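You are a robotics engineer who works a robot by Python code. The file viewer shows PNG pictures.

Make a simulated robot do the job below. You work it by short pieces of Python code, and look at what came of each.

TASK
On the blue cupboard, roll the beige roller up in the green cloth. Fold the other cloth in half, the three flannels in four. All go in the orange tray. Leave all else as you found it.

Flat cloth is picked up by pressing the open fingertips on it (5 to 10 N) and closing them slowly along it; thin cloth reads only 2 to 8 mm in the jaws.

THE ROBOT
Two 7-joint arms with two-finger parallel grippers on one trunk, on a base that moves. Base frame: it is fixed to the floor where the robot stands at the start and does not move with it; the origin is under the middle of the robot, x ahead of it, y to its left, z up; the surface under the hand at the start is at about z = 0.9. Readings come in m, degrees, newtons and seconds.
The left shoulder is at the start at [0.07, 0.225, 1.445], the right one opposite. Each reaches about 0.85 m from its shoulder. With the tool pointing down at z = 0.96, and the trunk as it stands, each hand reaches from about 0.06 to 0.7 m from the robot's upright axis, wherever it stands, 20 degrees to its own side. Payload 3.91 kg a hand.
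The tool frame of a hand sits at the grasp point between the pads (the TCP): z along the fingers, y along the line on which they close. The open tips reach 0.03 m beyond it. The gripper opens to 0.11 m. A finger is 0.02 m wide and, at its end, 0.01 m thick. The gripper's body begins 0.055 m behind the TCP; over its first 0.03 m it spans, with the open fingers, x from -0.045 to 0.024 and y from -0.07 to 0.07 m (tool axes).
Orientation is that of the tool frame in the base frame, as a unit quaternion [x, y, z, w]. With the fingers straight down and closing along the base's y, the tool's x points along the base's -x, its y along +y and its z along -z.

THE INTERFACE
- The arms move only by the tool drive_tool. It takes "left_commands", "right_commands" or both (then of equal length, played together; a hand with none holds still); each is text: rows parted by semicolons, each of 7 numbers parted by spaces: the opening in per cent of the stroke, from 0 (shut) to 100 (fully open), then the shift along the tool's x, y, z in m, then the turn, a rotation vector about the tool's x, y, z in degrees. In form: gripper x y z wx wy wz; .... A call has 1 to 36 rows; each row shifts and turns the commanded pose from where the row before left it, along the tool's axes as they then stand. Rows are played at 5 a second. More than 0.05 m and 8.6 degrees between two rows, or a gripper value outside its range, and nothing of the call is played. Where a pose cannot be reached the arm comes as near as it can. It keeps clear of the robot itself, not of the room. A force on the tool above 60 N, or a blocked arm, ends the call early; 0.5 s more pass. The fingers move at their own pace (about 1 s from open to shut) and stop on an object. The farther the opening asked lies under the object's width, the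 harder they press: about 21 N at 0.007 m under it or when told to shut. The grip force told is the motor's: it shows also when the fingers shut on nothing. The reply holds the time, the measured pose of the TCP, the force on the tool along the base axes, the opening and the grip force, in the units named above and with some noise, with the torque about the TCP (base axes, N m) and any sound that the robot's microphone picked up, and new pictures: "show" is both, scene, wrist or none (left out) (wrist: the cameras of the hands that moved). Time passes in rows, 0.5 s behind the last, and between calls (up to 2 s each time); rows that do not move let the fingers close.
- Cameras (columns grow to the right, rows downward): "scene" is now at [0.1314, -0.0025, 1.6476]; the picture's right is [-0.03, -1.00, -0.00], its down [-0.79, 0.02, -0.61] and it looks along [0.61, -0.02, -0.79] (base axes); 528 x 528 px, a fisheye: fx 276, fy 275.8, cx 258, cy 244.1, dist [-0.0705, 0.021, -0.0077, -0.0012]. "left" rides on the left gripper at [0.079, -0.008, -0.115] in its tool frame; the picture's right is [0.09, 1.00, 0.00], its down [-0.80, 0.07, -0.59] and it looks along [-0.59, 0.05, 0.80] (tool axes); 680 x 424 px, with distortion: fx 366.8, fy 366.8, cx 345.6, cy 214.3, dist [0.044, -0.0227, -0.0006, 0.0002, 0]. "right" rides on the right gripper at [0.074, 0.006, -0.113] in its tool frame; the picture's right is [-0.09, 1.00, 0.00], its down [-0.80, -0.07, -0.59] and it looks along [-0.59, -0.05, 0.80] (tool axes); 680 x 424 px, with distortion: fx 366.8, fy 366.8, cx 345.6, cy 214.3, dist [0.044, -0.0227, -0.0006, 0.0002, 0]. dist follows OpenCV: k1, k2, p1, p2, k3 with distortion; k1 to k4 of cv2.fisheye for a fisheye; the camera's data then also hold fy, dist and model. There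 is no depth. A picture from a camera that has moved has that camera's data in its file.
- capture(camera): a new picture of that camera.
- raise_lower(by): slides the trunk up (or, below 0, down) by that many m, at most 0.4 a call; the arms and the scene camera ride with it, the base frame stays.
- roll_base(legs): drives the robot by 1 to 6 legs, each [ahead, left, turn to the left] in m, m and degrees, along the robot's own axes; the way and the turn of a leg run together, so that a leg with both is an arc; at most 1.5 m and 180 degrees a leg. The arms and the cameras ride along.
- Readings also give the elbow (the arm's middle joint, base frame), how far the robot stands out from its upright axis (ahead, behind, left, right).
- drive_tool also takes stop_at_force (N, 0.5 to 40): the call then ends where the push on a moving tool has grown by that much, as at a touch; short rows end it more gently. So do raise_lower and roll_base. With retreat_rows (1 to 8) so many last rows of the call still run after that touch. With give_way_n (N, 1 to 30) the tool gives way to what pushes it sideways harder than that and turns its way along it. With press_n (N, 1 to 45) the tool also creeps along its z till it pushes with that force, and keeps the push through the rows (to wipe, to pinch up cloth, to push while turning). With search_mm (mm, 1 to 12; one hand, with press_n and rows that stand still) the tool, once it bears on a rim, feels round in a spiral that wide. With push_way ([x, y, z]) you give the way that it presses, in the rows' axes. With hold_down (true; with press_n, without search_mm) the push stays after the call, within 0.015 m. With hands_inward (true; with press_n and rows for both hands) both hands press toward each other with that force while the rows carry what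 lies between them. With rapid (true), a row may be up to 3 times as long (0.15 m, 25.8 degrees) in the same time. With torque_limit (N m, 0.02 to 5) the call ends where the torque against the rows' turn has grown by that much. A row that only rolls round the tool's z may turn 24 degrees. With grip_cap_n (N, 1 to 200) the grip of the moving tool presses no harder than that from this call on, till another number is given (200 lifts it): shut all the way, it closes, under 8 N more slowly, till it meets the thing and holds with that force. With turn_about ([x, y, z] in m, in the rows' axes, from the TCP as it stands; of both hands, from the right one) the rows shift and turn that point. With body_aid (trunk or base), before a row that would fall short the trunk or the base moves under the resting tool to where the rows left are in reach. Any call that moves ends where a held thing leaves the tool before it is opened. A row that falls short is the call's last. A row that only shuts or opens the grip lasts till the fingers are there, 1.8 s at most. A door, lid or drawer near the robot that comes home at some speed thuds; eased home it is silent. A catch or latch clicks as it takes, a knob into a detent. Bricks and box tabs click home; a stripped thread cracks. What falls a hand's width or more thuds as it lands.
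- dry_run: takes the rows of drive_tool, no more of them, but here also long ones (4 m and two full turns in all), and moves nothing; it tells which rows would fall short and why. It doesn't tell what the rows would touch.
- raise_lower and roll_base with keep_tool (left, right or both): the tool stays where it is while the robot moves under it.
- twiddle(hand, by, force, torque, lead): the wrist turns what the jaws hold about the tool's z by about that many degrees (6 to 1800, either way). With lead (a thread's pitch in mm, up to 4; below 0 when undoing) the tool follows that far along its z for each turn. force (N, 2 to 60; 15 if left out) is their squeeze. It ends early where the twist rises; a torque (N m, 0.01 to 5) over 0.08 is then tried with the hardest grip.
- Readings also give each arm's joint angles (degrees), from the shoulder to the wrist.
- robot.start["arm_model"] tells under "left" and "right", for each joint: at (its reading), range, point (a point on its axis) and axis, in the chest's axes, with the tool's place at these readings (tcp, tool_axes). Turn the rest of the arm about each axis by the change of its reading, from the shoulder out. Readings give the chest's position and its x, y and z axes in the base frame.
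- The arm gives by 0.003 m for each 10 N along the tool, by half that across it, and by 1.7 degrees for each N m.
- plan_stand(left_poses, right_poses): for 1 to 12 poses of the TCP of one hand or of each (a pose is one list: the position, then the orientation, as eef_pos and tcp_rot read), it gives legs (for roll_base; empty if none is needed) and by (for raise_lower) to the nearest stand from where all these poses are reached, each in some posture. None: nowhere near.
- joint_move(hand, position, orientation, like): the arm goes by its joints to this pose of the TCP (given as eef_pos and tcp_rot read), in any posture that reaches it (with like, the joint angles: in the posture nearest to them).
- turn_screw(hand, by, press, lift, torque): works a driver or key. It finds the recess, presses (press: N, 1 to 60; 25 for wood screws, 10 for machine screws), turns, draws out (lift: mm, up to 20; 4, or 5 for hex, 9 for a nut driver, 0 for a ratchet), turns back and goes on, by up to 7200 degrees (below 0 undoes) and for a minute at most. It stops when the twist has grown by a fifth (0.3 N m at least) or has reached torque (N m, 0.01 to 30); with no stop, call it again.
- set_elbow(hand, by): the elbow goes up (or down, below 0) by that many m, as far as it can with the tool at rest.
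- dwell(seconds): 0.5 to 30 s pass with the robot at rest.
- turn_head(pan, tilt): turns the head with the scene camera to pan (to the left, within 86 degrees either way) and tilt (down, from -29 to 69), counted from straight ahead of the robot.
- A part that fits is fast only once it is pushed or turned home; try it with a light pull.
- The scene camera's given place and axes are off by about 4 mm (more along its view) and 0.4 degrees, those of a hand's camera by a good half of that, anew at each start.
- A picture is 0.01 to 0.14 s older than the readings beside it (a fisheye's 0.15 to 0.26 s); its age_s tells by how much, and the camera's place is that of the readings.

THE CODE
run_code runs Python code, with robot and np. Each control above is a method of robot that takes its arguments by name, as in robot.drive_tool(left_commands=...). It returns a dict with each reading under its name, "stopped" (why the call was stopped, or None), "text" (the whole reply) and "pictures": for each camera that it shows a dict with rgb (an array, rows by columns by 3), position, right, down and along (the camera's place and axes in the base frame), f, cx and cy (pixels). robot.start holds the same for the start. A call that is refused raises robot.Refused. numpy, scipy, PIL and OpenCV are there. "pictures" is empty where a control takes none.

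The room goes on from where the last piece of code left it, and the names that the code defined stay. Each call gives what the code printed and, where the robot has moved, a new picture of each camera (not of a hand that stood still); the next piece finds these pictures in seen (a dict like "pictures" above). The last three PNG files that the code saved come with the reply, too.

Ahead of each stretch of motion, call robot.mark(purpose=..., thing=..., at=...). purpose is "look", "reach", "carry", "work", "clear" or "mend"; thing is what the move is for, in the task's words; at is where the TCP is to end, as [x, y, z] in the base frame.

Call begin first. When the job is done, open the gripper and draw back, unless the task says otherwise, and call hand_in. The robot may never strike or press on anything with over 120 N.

Request:
begin()

```text
The code runs in /workdir/runs/start0.
time: 0.0
left_eef_pos: [0.5503, 0.2164, 0.9994]
left_tcp_rot: [0.0, 1.0, 0.0, 0.0]
left_wrist_force: [0.0, 0.0, 0.0]
left_ft_torque: [0.0, 0.0, 0.0]
left_gripper_width: 0.11
left_gripper_force: 0.2
left_joint angles: [19.6, -1.0, 3.5, 77.2, -18.0, -96.8, 15.0]
left_elbow: [0.189, 0.221, 1.169]
right_eef_pos: [0.3918, -0.2092, 1.4387]
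right_tcp_rot: [0.0, 1.0, 0.0, -0.001]
right_wrist_force: [0.0, 0.0, 0.0]
right_ft_torque: [0.0, 0.0, 0.0]
right_gripper_width: 0.11
right_gripper_force: 0.0
right_joint angles: [-10.8, 146.2, 41.6, 114.6, -75.4, 56.5, 150.0]
right_elbow: [0.133, -0.381, 1.694]
trunk travel left (down, up): [-0.94, 0.0]
robot x, y, heading: [0.0015, -0.0018, -0.1]
stands out: [0.6, 0.26, 0.29, 0.46]
chest position: [0.0051, -0.0005, 1.4448]
chest axes: [[1.0, 0.0, -0.0035], [0.0, 1.0, 0.0004], [0.0035, -0.0004, 1.0]]
head pan, tilt: [-1.5, 52.2]
at 0 s; pictures: scene, right, left
```

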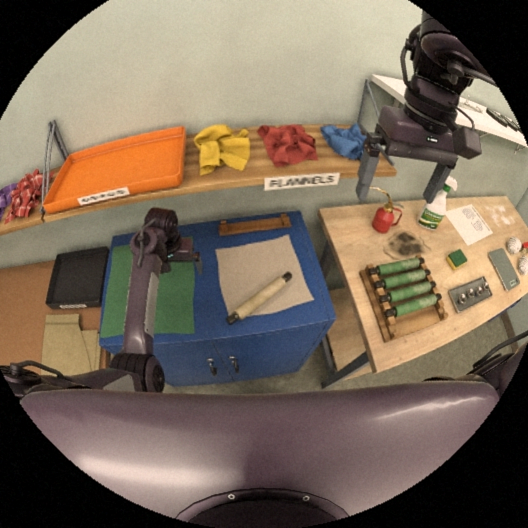

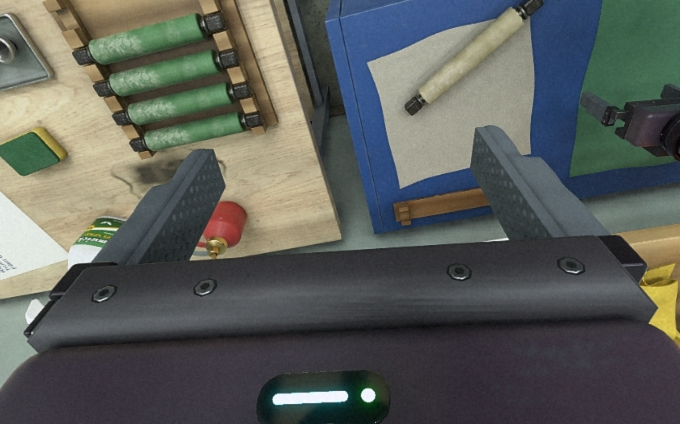

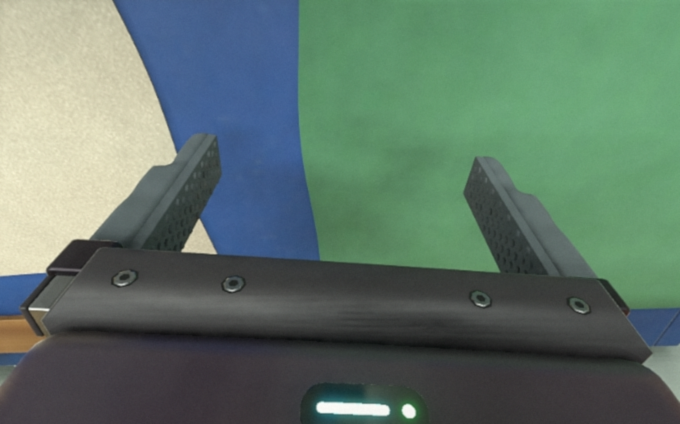

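```python
import numpy as np, cv2
from PIL import Image
s=robot.start
print(s.keys())
for k,v in s['pictures'].items():
    print(k,{a:(b if a!='rgb' else b.shape) for a,b in v.items()})
print(s['arm_model'])
im=s['pictures']['scene']['rgb']
Image.fromarray(im).resize((1584,1584),Image.LANCZOS).save('scene0.png')
Image.fromarray(im[90:400,20:420]).resize((1600,1240),Image.LANCZOS).save('scene0c.png')
```

```text
dict_keys(['stopped', 'text', 'time', 'left_eef_pos', 'left_tcp_rot', 'left_wrist_force', 'left_ft_torque', 'left_gripper_width', 'left_gripper_force', 'left_joint angles', 'left_elbow', 'right_eef_pos', 'right_tcp_rot', 'right_wrist_force', 'right_ft_torque', 'right_gripper_width', 'right_gripper_force', 'right_joint angles', 'right_elbow', 'trunk travel left (down, up)', 'robot x, y, heading', 'stands out', 'chest position', 'chest axes', 'head pan, tilt', 'pictures', 'arm_model'])
scene {'position': array([ 0.1314, -0.0025,  1.6476]), 'right': array([-2.560e-02, -9.997e-01, -3.000e-04]), 'down': array([-0.7924,  0.0205, -0.6096]), 'along': array([ 0.6094, -0.0154, -0.7927]), 'f': 276.0, 'cx': 258.0, 'cy': 244.1, 'fy': 275.8, 'dist': array([-0.0705,  0.021 , -0.0077, -0.0012]), 'model': 'fisheye', 'age_s': 0.196, 'rgb': (528, 528, 3)}
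right {'position': array([ 0.3179, -0.2033,  1.551 ]), 'right': array([8.95e-02, 9.96e-01, 2.00e-04]), 'down': array([ 0.802 , -0.0721,  0.593 ]), 'along': array([ 0.5906, -0.0529, -0.8052]), 'f': 366.8, 'cx': 345.6, 'cy': 214.3, 'fy': 366.8, 'dist': array([ 0.044 , -0.0227, -0.0006,  0.0002,  0.    ]), 'model': 'radial', 'age_s': 0.025, 'rgb': (424, 680, 3)}
left {'position': array([0.4706, 0.2088, 1.1136]), 'right': array([-8.700e-02,  9.962e-01,  8.000e-04]), 'down': array([0.8022, 0.0696, 0.593 ]), 'along': array([ 0.5907,  0.0522, -0.8052]), 'f': 366.8, 'cx': 345.6, 'cy': 214.3, 'fy': 366.8, 'dist': array([ 0.044 , -0.0227, -0.0006,  0.0002,  0.    ]), 'model': 'radial', 'age_s': 0.046, 'rgb': (424, 680, 3)}
{'left': {'at': [19.57, -1.0, 3.45, 77.19, -18.04, -96.82, 15.0], 'range': [[-66.0, 170.0], [-23.0, 147.0], [-147.0, 147.0], [2.0, 144.0], [-84.0, 84.0], [-115.0, 115.0], [-172.0, 172.0]], 'point': [[0.0649, 0.1555, 0.0004], [0.0649, 0.2255, 0.0003], [0.0954, 0.2239, -0.0843], [0.1852, 0.2214, -0.2752], [0.4702, 0.2364, -0.2609], [0.542, 0.2172, -0.2515], [0.5424, 0.2172, -0.3065]], 'axis': [[0.0, -1.0, 0.0004], [0.941, 0.0001, 0.3383], [-0.3383, 0.0178, 0.9409], [0.0508, -0.998, 0.0371], [-0.1215, 0.0307, 0.9921], [-0.2588, -0.9659, -0.0018], [-0.0068, 0.0, 1.0]], 'slides': [False, False, False, False, False, False, False], 'tcp': [0.5433, 0.2172, -0.4415], 'tool_axes': [[-1.0, 0.0, -0.0068], [0.0, 1.0, 0.0], [0.0068, 0.0, -1.0]]}, 'right': {'at': [-10.82, 146.21, 41.56, 114.61, -75.38, 56.54, 150.01], 'range': [[-66.0, 170.0], [-23.0, 147.0], [-147.0, 147.0], [2.0, 144.0], [-84.0, 84.0], [-115.0, 115.0], [-172.0, 172.0]], 'point': [[0.0649, -0.1545, 0.0005], [0.0649, -0.2245, 0.0005], [0.0787, -0.2745, 0.074], [0.1269, -0.3802, 0.2501], [0.3264, -0.1768, 0.2281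], [0.3808, -0.2081, 0.187], [0.381, -0.2081, 0.132]], 'axis': [[0.0, -1.0, 0.0004], [-0.9829, 0.0001, 0.1842], [0.1531, -0.5558, 0.8171], [-0.5754, 0.6221, 0.531], [0.4737, -0.2757, 0.8364], [0.4998, 0.8661, 0.0024], [0.0046, 0.0001, -1.0]], 'slides': [False, False, False, False, False, False, False], 'tcp': [0.3817, -0.2081, -0.003], 'tool_axes': [[-1.0, 0.0001, -0.0046], [0.0001, 1.0, 0.0001], [0.0046, 0.0001, -1.0]]}}
at 0 s; pictures: scene0.png, scene0c.png
```

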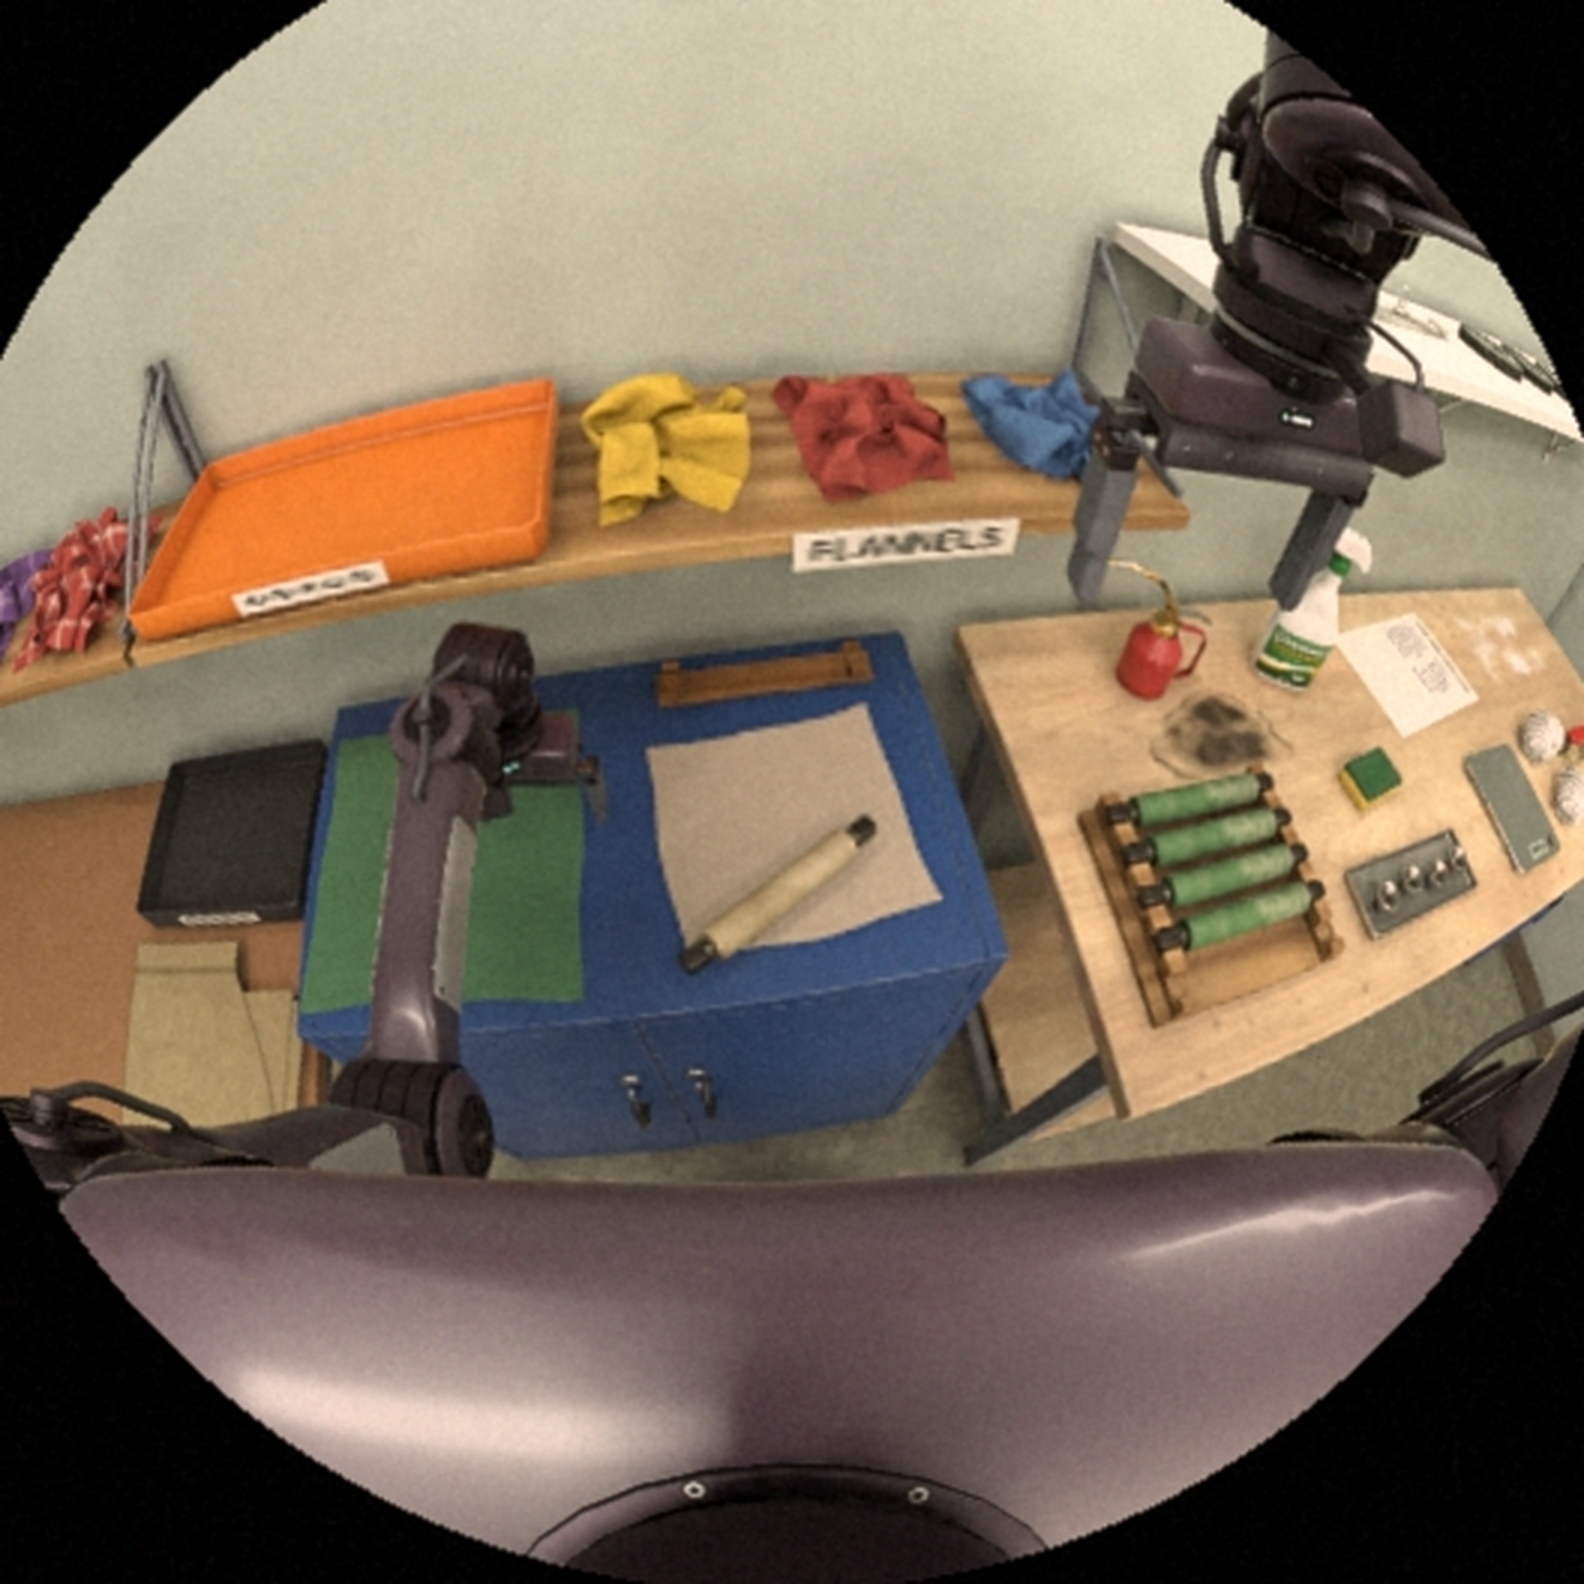

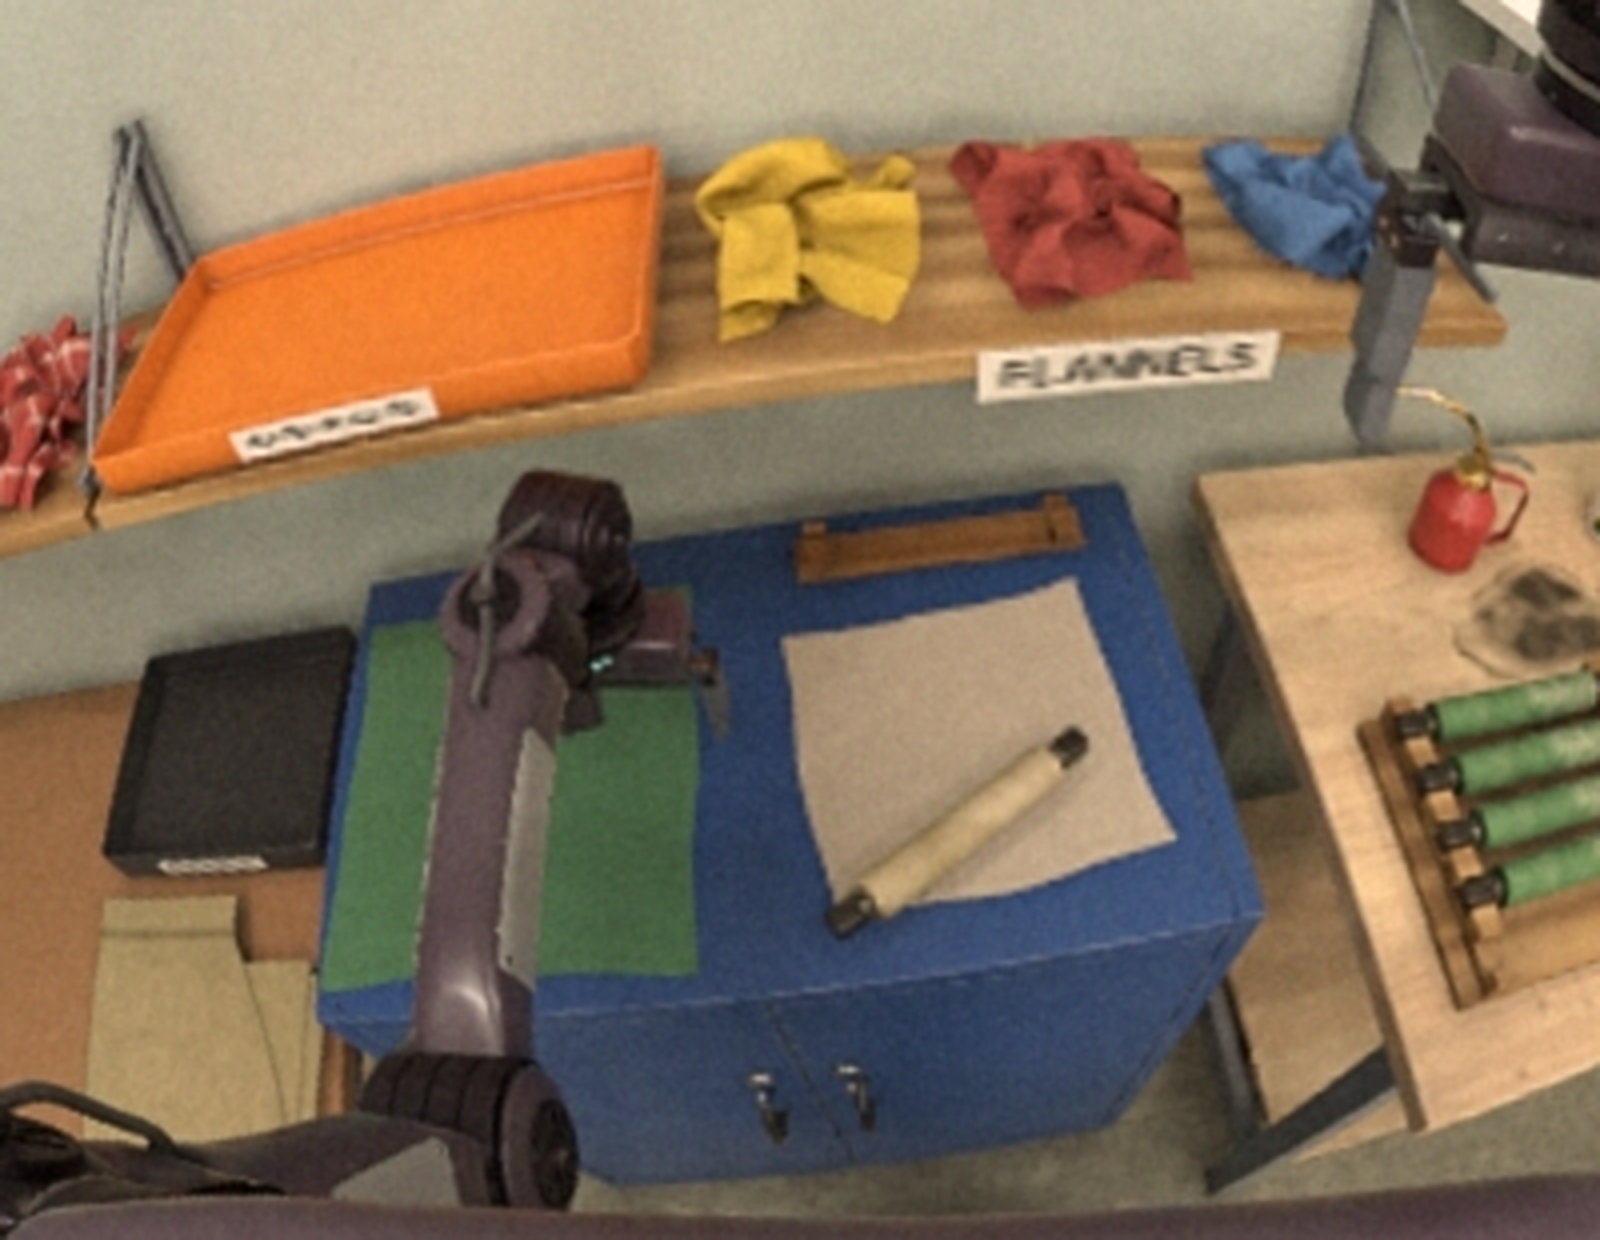

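```python
from scipy.spatial.transform import Rotation as Rot, Slerp
def proj(c,P):
    P=np.asarray(P,float); d=P-c['position']
    x=d@c['right']; y=d@c['down']; z=d@c['along']
    k=c['dist']
    if c['model']=='fisheye':
        r=np.hypot(x,y); th=np.arctan2(r,z)
        td=th*(1+k[0]*th**2+k[1]*th**4+k[2]*th**6+k[3]*th**8)
        sc=td/np.maximum(r,1e-9)
        u=c['f']*x*sc+c['cx']; v=c['fy']*y*sc+c['cy']
        bad=th>1.3
    else:
        zz=np.maximum(z,1e-6); a=x/zz; b=y/zz; r2=a*a+b*b
        rad=1+k[0]*r2+k[1]*r2*r2+k[4]*r2**3
        a2=a*rad+2*k[2]*a*b+k[3]*(r2+2*a*a); b2=b*rad+k[2]*(r2+2*b*b)+2*k[3]*a*b
        u=c['f']*a2+c['cx']; v=c['fy']*b2+c['cy']
        bad=(z<=0)|(r2>2.0)
    u=np.where(bad,-1000,u); v=np.where(bad,-1000,v)
    return np.stack([u,v],-1)
def ray(c,u,v):
    K=np.array([[c['f'],0,c['cx']],[0,c['fy'],c['cy']],[0,0,1]])
    p=np.array([[[u,v]]],float)
    if c['model']=='fisheye': q=cv2.fisheye.undistortPoints(p,K,np.array(c['dist']))[0,0]
    else: q=cv2.undistortPoints(p,K,np.array(c['dist']))[0,0]
    d=q[0]*c['right']+q[1]*c['down']+c['along']
    return d/np.linalg.norm(d)
def hit(c,u,v,z):
    d=ray(c,u,v); t=(z-c['position'][2])/d[2]
    return c['position']+t*d
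def tri(obs):
    A=np.zeros((3,3)); b=np.zeros(3)
    for c,u,v in obs:
        d=ray(c,u,v); M=np.eye(3)-np.outer(d,d); A+=M; b+=M@c['position']
    P=np.linalg.solve(A,b)
    return P,[np.round(proj(c,P)-[u,v],1) for c,u,v in obs]
def cap(cam,n=6):
    ims=[];c=None
    for i in range(n):
        r=robot.capture(camera=cam); c=dict(r['pictures'][cam]); ims.append(c['rgb'].astype(float))
    c['rgb']=np.clip(np.mean(ims,0),0,255).astype(np.uint8)
    return c
def ortho(c,z,x0,x1,y0,y1,res=0.001,grid=0.05,name=None,pts=None):
    # image: up = +x, left = +y
    xs=np.arange(x1,x0,-res); ys=np.arange(y1,y0,-res)
    X,Y=np.meshgrid(xs,ys,indexing='ij')
    uv=proj(c,np.stack([X,Y,np.full_like(X,z)],-1)).astype(np.float32)
    im=cv2.remap(c['rgb'],uv[...,0],uv[...,1],cv2.INTER_CUBIC)
    if grid:
        ov=im.copy()
        for x in np.arange(np.ceil(x0/grid)*grid,x1,grid):
            r=int(round((x1-x)/res)); cv2.line(ov,(0,r),(im.shape[1],r),(255,255,255),1)
        for y in np.arange(np.ceil(y0/grid)*grid,y1,grid):
            q=int(round((y1-y)/res)); cv2.line(ov,(q,0),(q,im.shape[0]),(255,255,255),1)
        im=cv2.addWeighted(im,0.75,ov,0.25,0)
        for x in np.arange(np.ceil(x0/grid)*grid,x1,grid):
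            r=int(round((x1-x)/res)); cv2.putText(im,'%.2f'%x,(2,r-2),0,0.45,(255,255,0),1,cv2.LINE_AA)
        for y in np.arange(np.ceil(y0/grid)*grid,y1,grid):
            q=int(round((y1-y)/res)); cv2.putText(im,'%.2f'%y,(q+2,12),0,0.4,(255,255,0),1,cv2.LINE_AA)
    if pts is not None:
        for p in pts:
            cv2.circle(im,(int(round((y1-p[1])/res)),int(round((x1-p[0])/res))),4,(255,0,255),1,cv2.LINE_AA)
    if name: Image.fromarray(im).save(name)
    return im
def crop(c,u0,u1,v0,v1,k,name):
    im=cv2.resize(c['rgb'][v0:v1,u0:u1],None,fx=k,fy=k,interpolation=cv2.INTER_CUBIC)
    Image.fromarray(im).save(name); return im
S0=cap('scene',10); R0=cap('right',4); L0=cap('left',4)
ortho(S0,0.9,0.2,0.9,-0.45,0.75,0.0008,name='o_s.png')
ortho(R0,0.9,0.2,0.9,-0.45,0.75,0.0008,name='o_r.png')
crop(S0,0,420,100,400,4,'c.png');
```

```text
at 0 s; pictures: o_s.png, o_r.png, c.png
```

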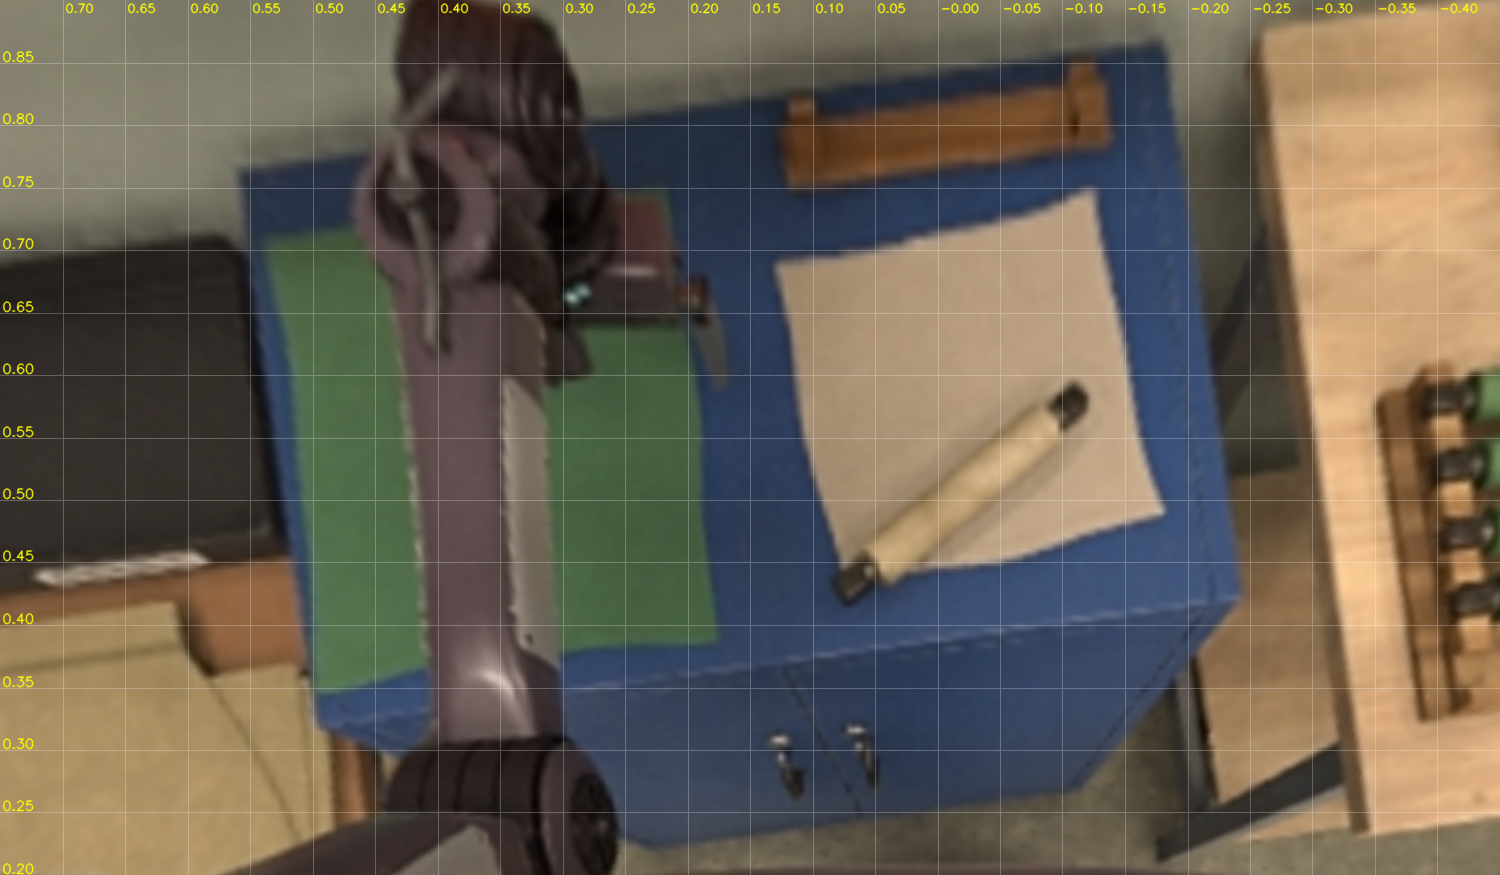

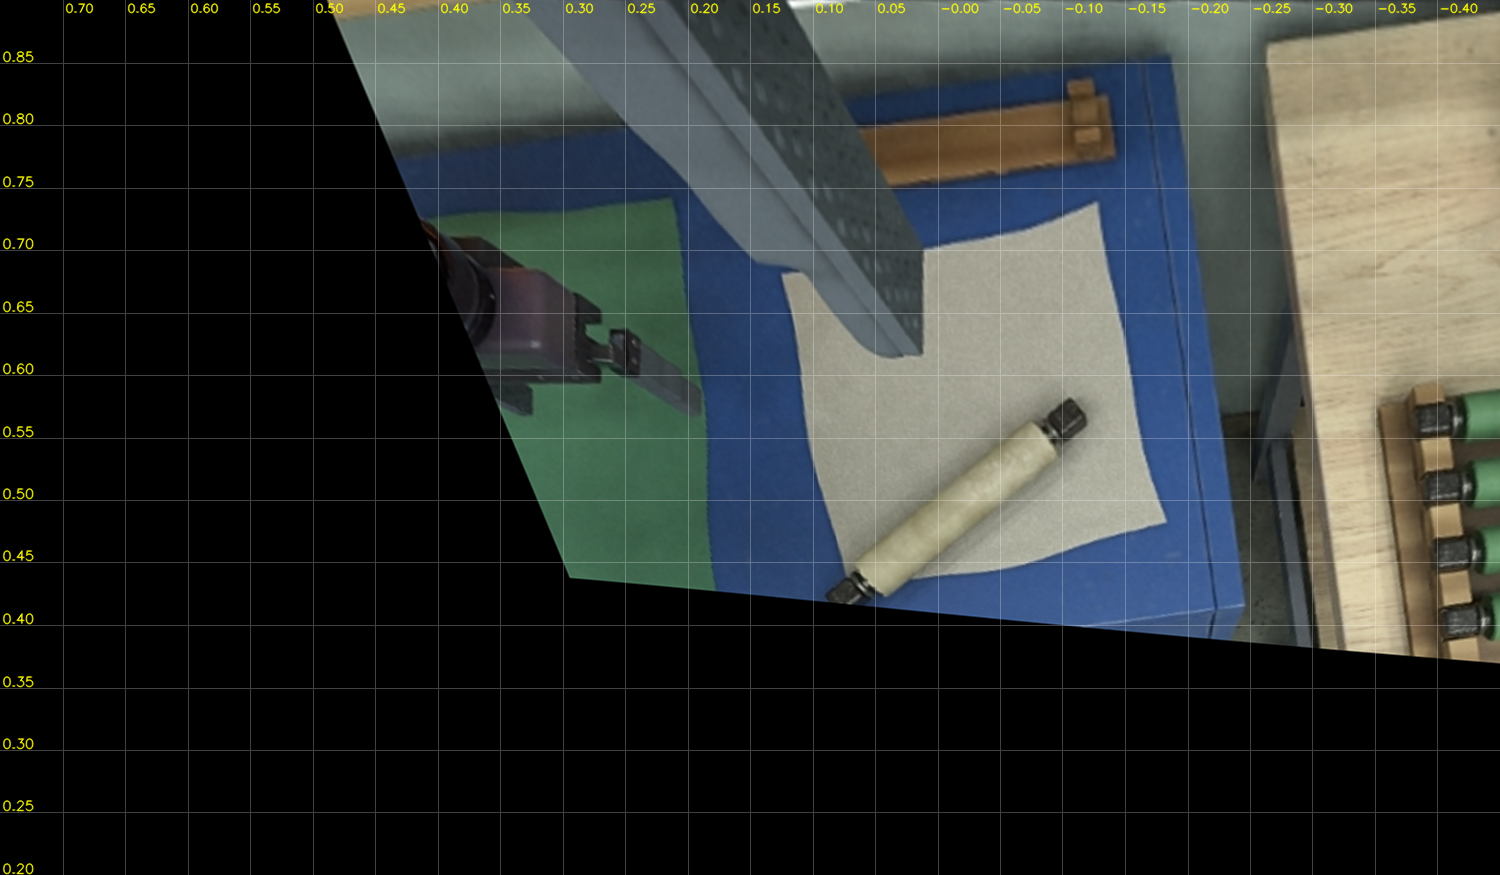

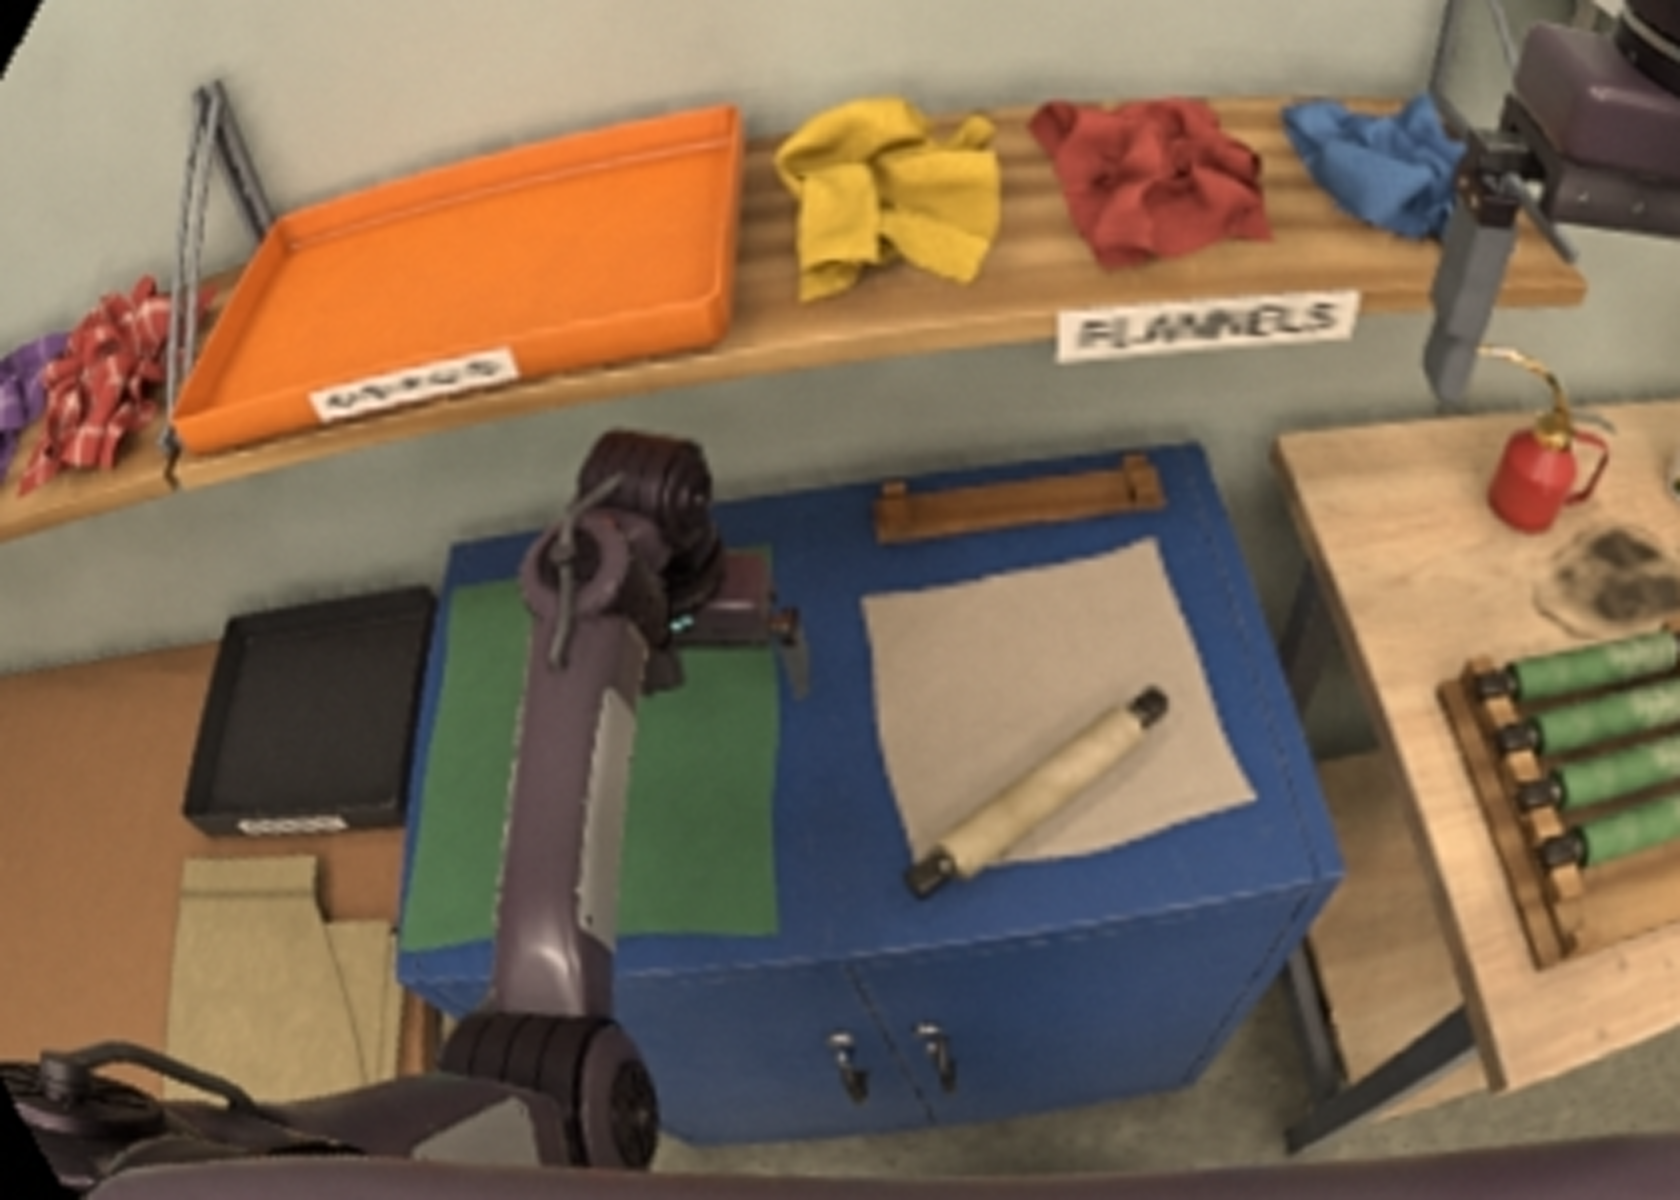

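```python
crop(R0,440,680,180,424,5,'c.png')
th=np.radians(7.8); U=np.array([np.cos(th),np.sin(th),0]); V=np.array([-np.sin(th),np.cos(th),0]); Z=np.array([0,0,1.])
def hitu(c,u,v,uu):
    d=ray(c,u,v); t=(uu-c['position']@U)/(d@U); return c['position']+t*d
for px in [(1020/4,100+115/4),(1260/4,100+98/4),(760/4,100+138/4)]:
    print([np.round(hitu(S0,*px,uu),3) for uu in (0.84,0.86,0.88)])
# shelf front top edge in scene
for px in [(900/4,100+315/4),(1400/4,100+283/4),(500/4,100+390/4)]:
    print([np.round([hit(S0,*px,z)@U,z],3) for z in (1.15,1.2,1.25,1.3)])
for px in [(630,234),(675,226)]:
    print([np.round([hit(R0,*px,z)@U,z],3) for z in (1.15,1.2,1.25,1.3)])
crop(S0,180,400,110,200,7,'c2.png');
```

```text
[array([ 0.85 , -0.012,  1.263]), array([ 0.87 , -0.012,  1.252]), array([ 0.89 , -0.013,  1.241])]
[array([ 0.874, -0.194,  1.269]), array([ 0.895, -0.199,  1.259]), array([ 0.916, -0.205,  1.248])]
[array([0.824, 0.175, 1.269]), array([0.843, 0.18 , 1.258]), array([0.863, 0.185, 1.247])]
[array([0.758, 1.15 ]), array([0.694, 1.2  ]), array([0.631, 1.25 ]), array([0.568, 1.3  ])]
[array([0.749, 1.15 ]), array([0.687, 1.2  ]), array([0.625, 1.25 ]), array([0.562, 1.3  ])]
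[array([0.745, 1.15 ]), array([0.683, 1.2  ]), array([0.621, 1.25 ]), array([0.559, 1.3  ])]
[array([0.697, 1.15 ]), array([0.646, 1.2  ]), array([0.595, 1.25 ]), array([0.544, 1.3  ])]
[array([0.695, 1.15 ]), array([0.644, 1.2  ]), array([0.594, 1.25 ]), array([0.543, 1.3  ])]
at 0 s; pictures: c.png, c2.png
```

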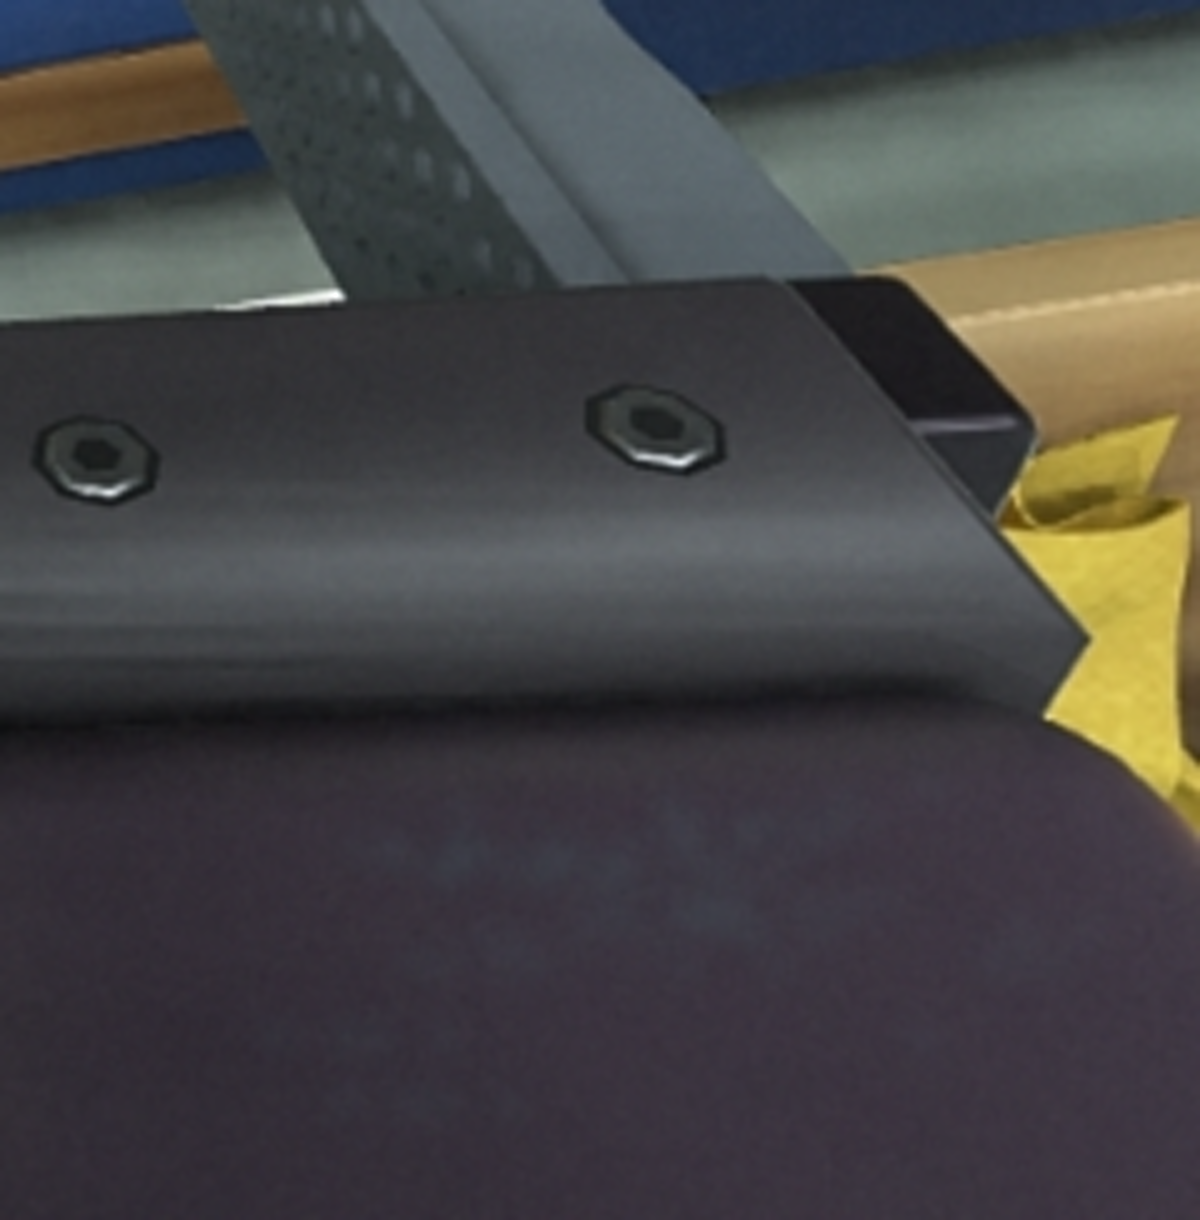

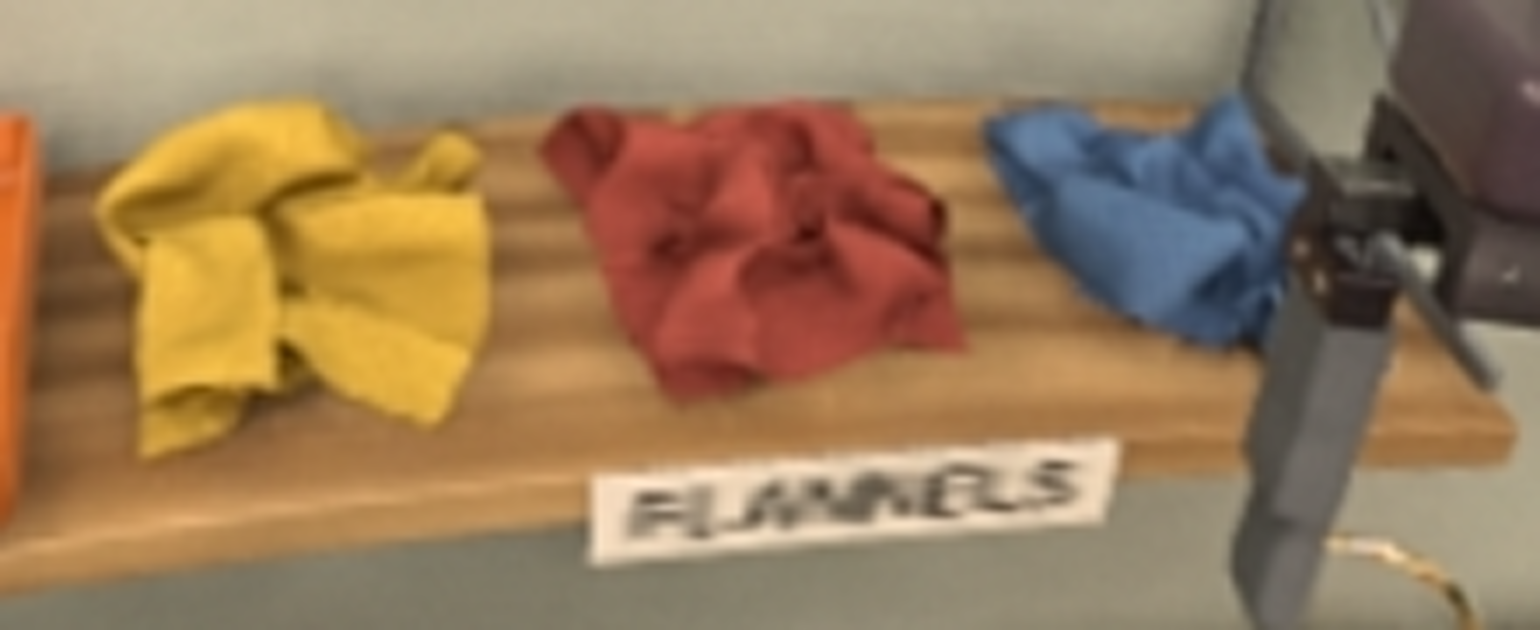

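```python
P,e=tri([(S0,180+143/7-0.5,110+460/7-0.5),(R0,440+1175/5-0.5,180+416/5-0.5)]); print(P,e,P@U)
for px in [(440+1000/5,180+312/5),(440+1190/5,180+283/5)]:
    print([np.round([hit(R0,*px,z)@U,z],3) for z in (1.2,1.25,1.3)])
def ortho2(c,z,u0,u1,v0,v1,res=0.001,grid=0.05,name=None,pts=None):
    c2=dict(c); M=np.stack([U,V,Z])
    for k in ('position','right','down','along'): c2[k]=M@c[k]
    return ortho(c2,z,u0,u1,v0,v1,res,grid,name,pts)
ortho2(S0,1.255,0.5,0.95,-0.6,0.75,0.0008,name='o1.png')
ortho2(S0,0.9,0.3,0.9,-0.4,0.55,0.0007,name='o2.png');
```

```text
[0.62313769 0.11658476 1.26620232] [array([0.2, 0.8]), array([1. , 1.8])] 0.6331946906054186
[array([0.663, 1.2  ]), array([0.609, 1.25 ]), array([0.556, 1.3  ])]
[array([0.663, 1.2  ]), array([0.61, 1.25]), array([0.556, 1.3  ])]
at 0 s; pictures: o1.png, o2.png
```

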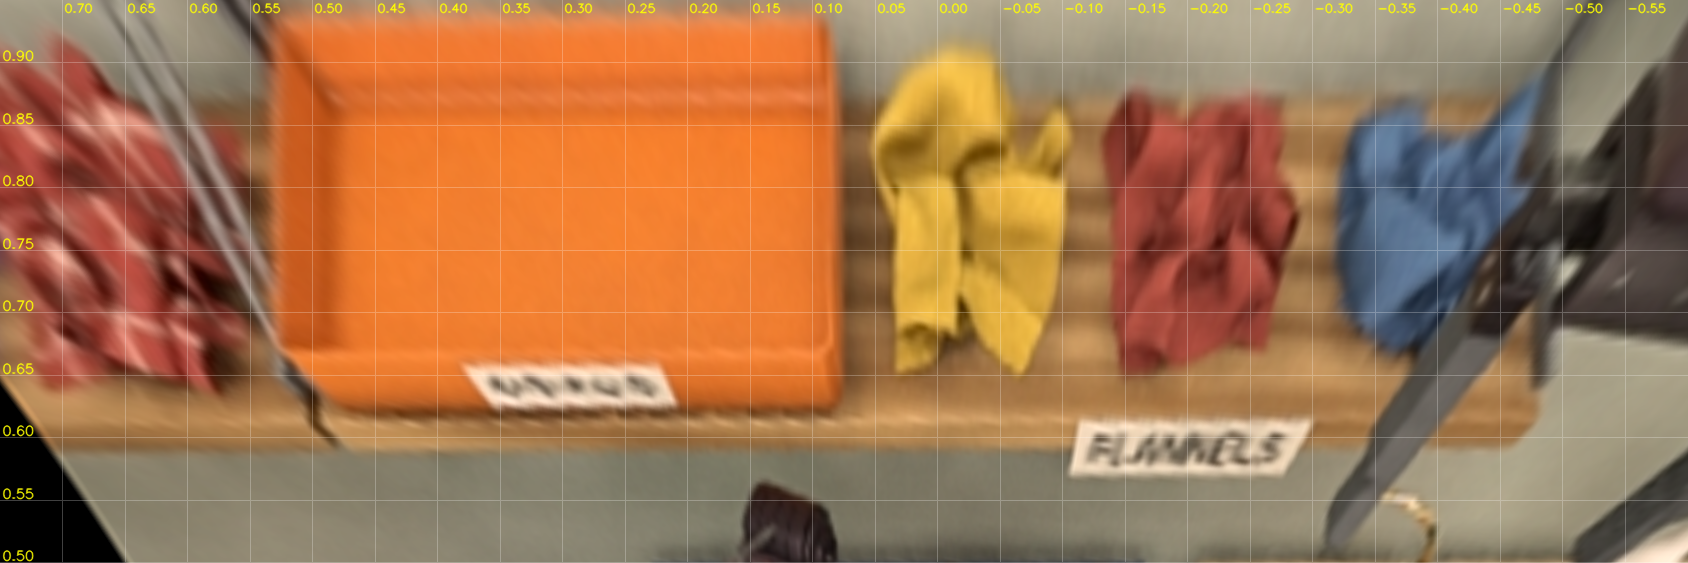

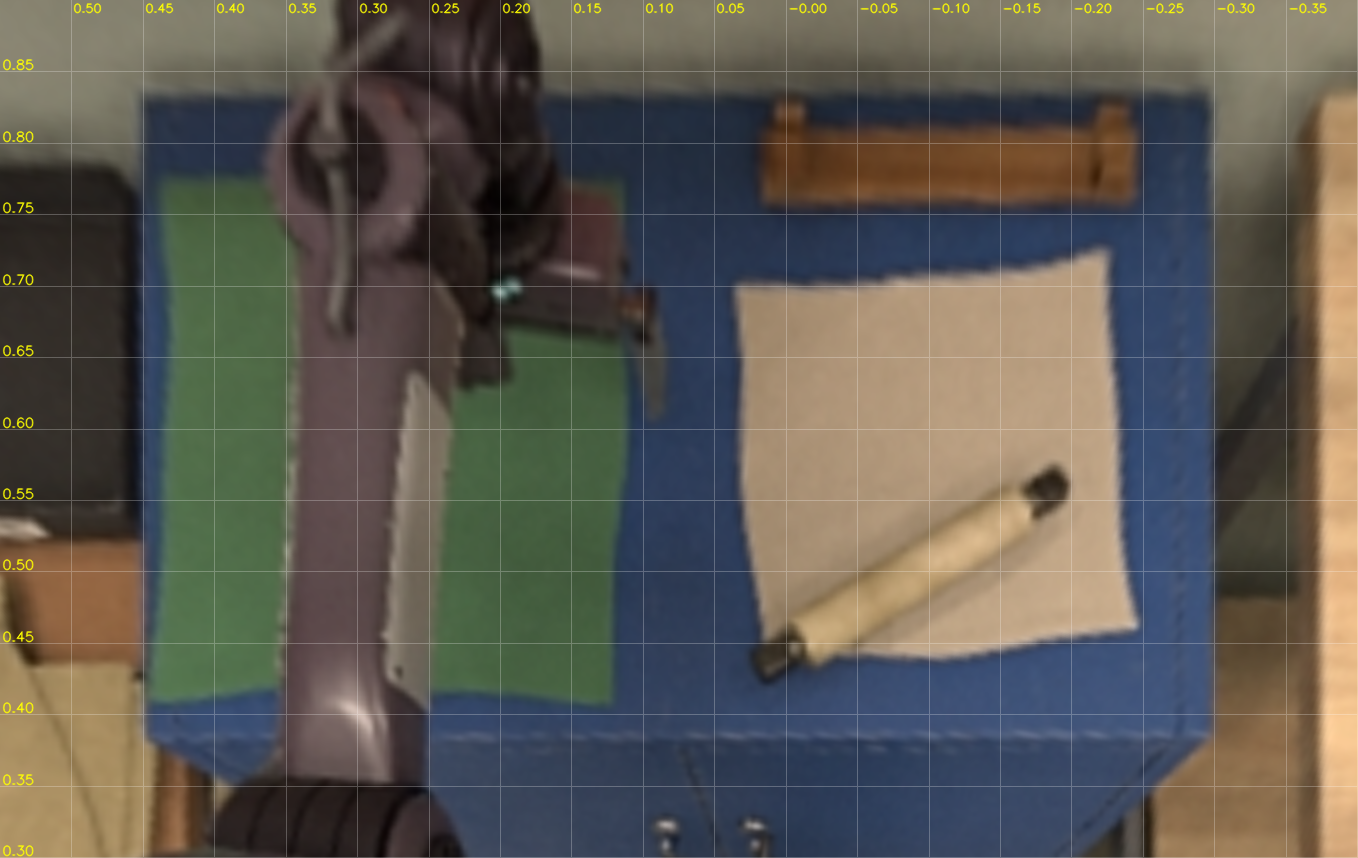

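```python
M=np.stack([U,V,Z])   # base -> cupboard frame
def toB(p): return M.T@np.asarray(p,float)
def toC(p): return M@np.asarray(p,float)
AM=robot.start['arm_model']
ST=dict(robot.start)
def fk(hand,q,st=None):
    st=st or ST; a=AM[hand]
    R=np.eye(3); t=np.zeros(3); pts=[]; axs=[]
    for i in range(7):
        p=np.array(a['point'][i]); ax=np.array(a['axis'][i]); ax=ax/np.linalg.norm(ax)
        pts.append(R@p+t); axs.append(R@ax)
        Ri=Rot.from_rotvec(ax*np.radians(q[i]-a['at'][i])).as_matrix()
        t=t+R@(p-Ri@p); R=R@Ri
    tcp=R@np.array(a['tcp'])+t; Rt=R@np.array(a['tool_axes']).T
    C=np.array(st['chest axes']).T; cp=np.array(st['chest position'])
    f=lambda p: M@(C@p+cp)
    return f(tcp), M@C@Rt, np.array([f(p) for p in pts]), np.array([M@C@x for x in axs])
for h in ('left','right'):
    p,R,pts,ax=fk(h,ST[h+'_joint angles']); print(h,toB(p),ST[h+'_eef_pos'],np.round(pts,3))
a=ortho2(R0,0.918,0.38,0.62,-0.26,0.08,0.0004,0.02)
b=ortho2(S0,0.918,0.38,0.62,-0.26,0.08,0.0004,0.02)
Image.fromarray(np.hstack([a,b])).save('o1.png')
ortho2(S0,0.75,0.0,0.9,0.3,1.2,0.001,name='o2.png')
ortho2(L0,0.9,0.4,0.9,-0.05,0.5,0.0005,name='o3.png');
```

```text
left [0.54718941 0.21716097 1.00179272] [0.5503, 0.2164, 0.9994] [[0.09  0.144 1.445]
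 [0.1   0.213 1.445]
 [0.13  0.208 1.36 ]
 [0.218 0.193 1.169]
 [0.502 0.17  1.183]
 [0.571 0.141 1.192]
 [0.571 0.141 1.137]]
right [ 0.38691104 -0.20854624  1.44066397] [0.3918, -0.2092, 1.4387] [[ 0.048 -0.163  1.445]
 [ 0.039 -0.232  1.445]
 [ 0.046 -0.284  1.518]
 [ 0.08  -0.395  1.694]
 [ 0.305 -0.221  1.672]
 [ 0.355 -0.259  1.631]
 [ 0.355 -0.259  1.576]]
at 0 s; pictures: o1.png, o2.png, o3.png
```

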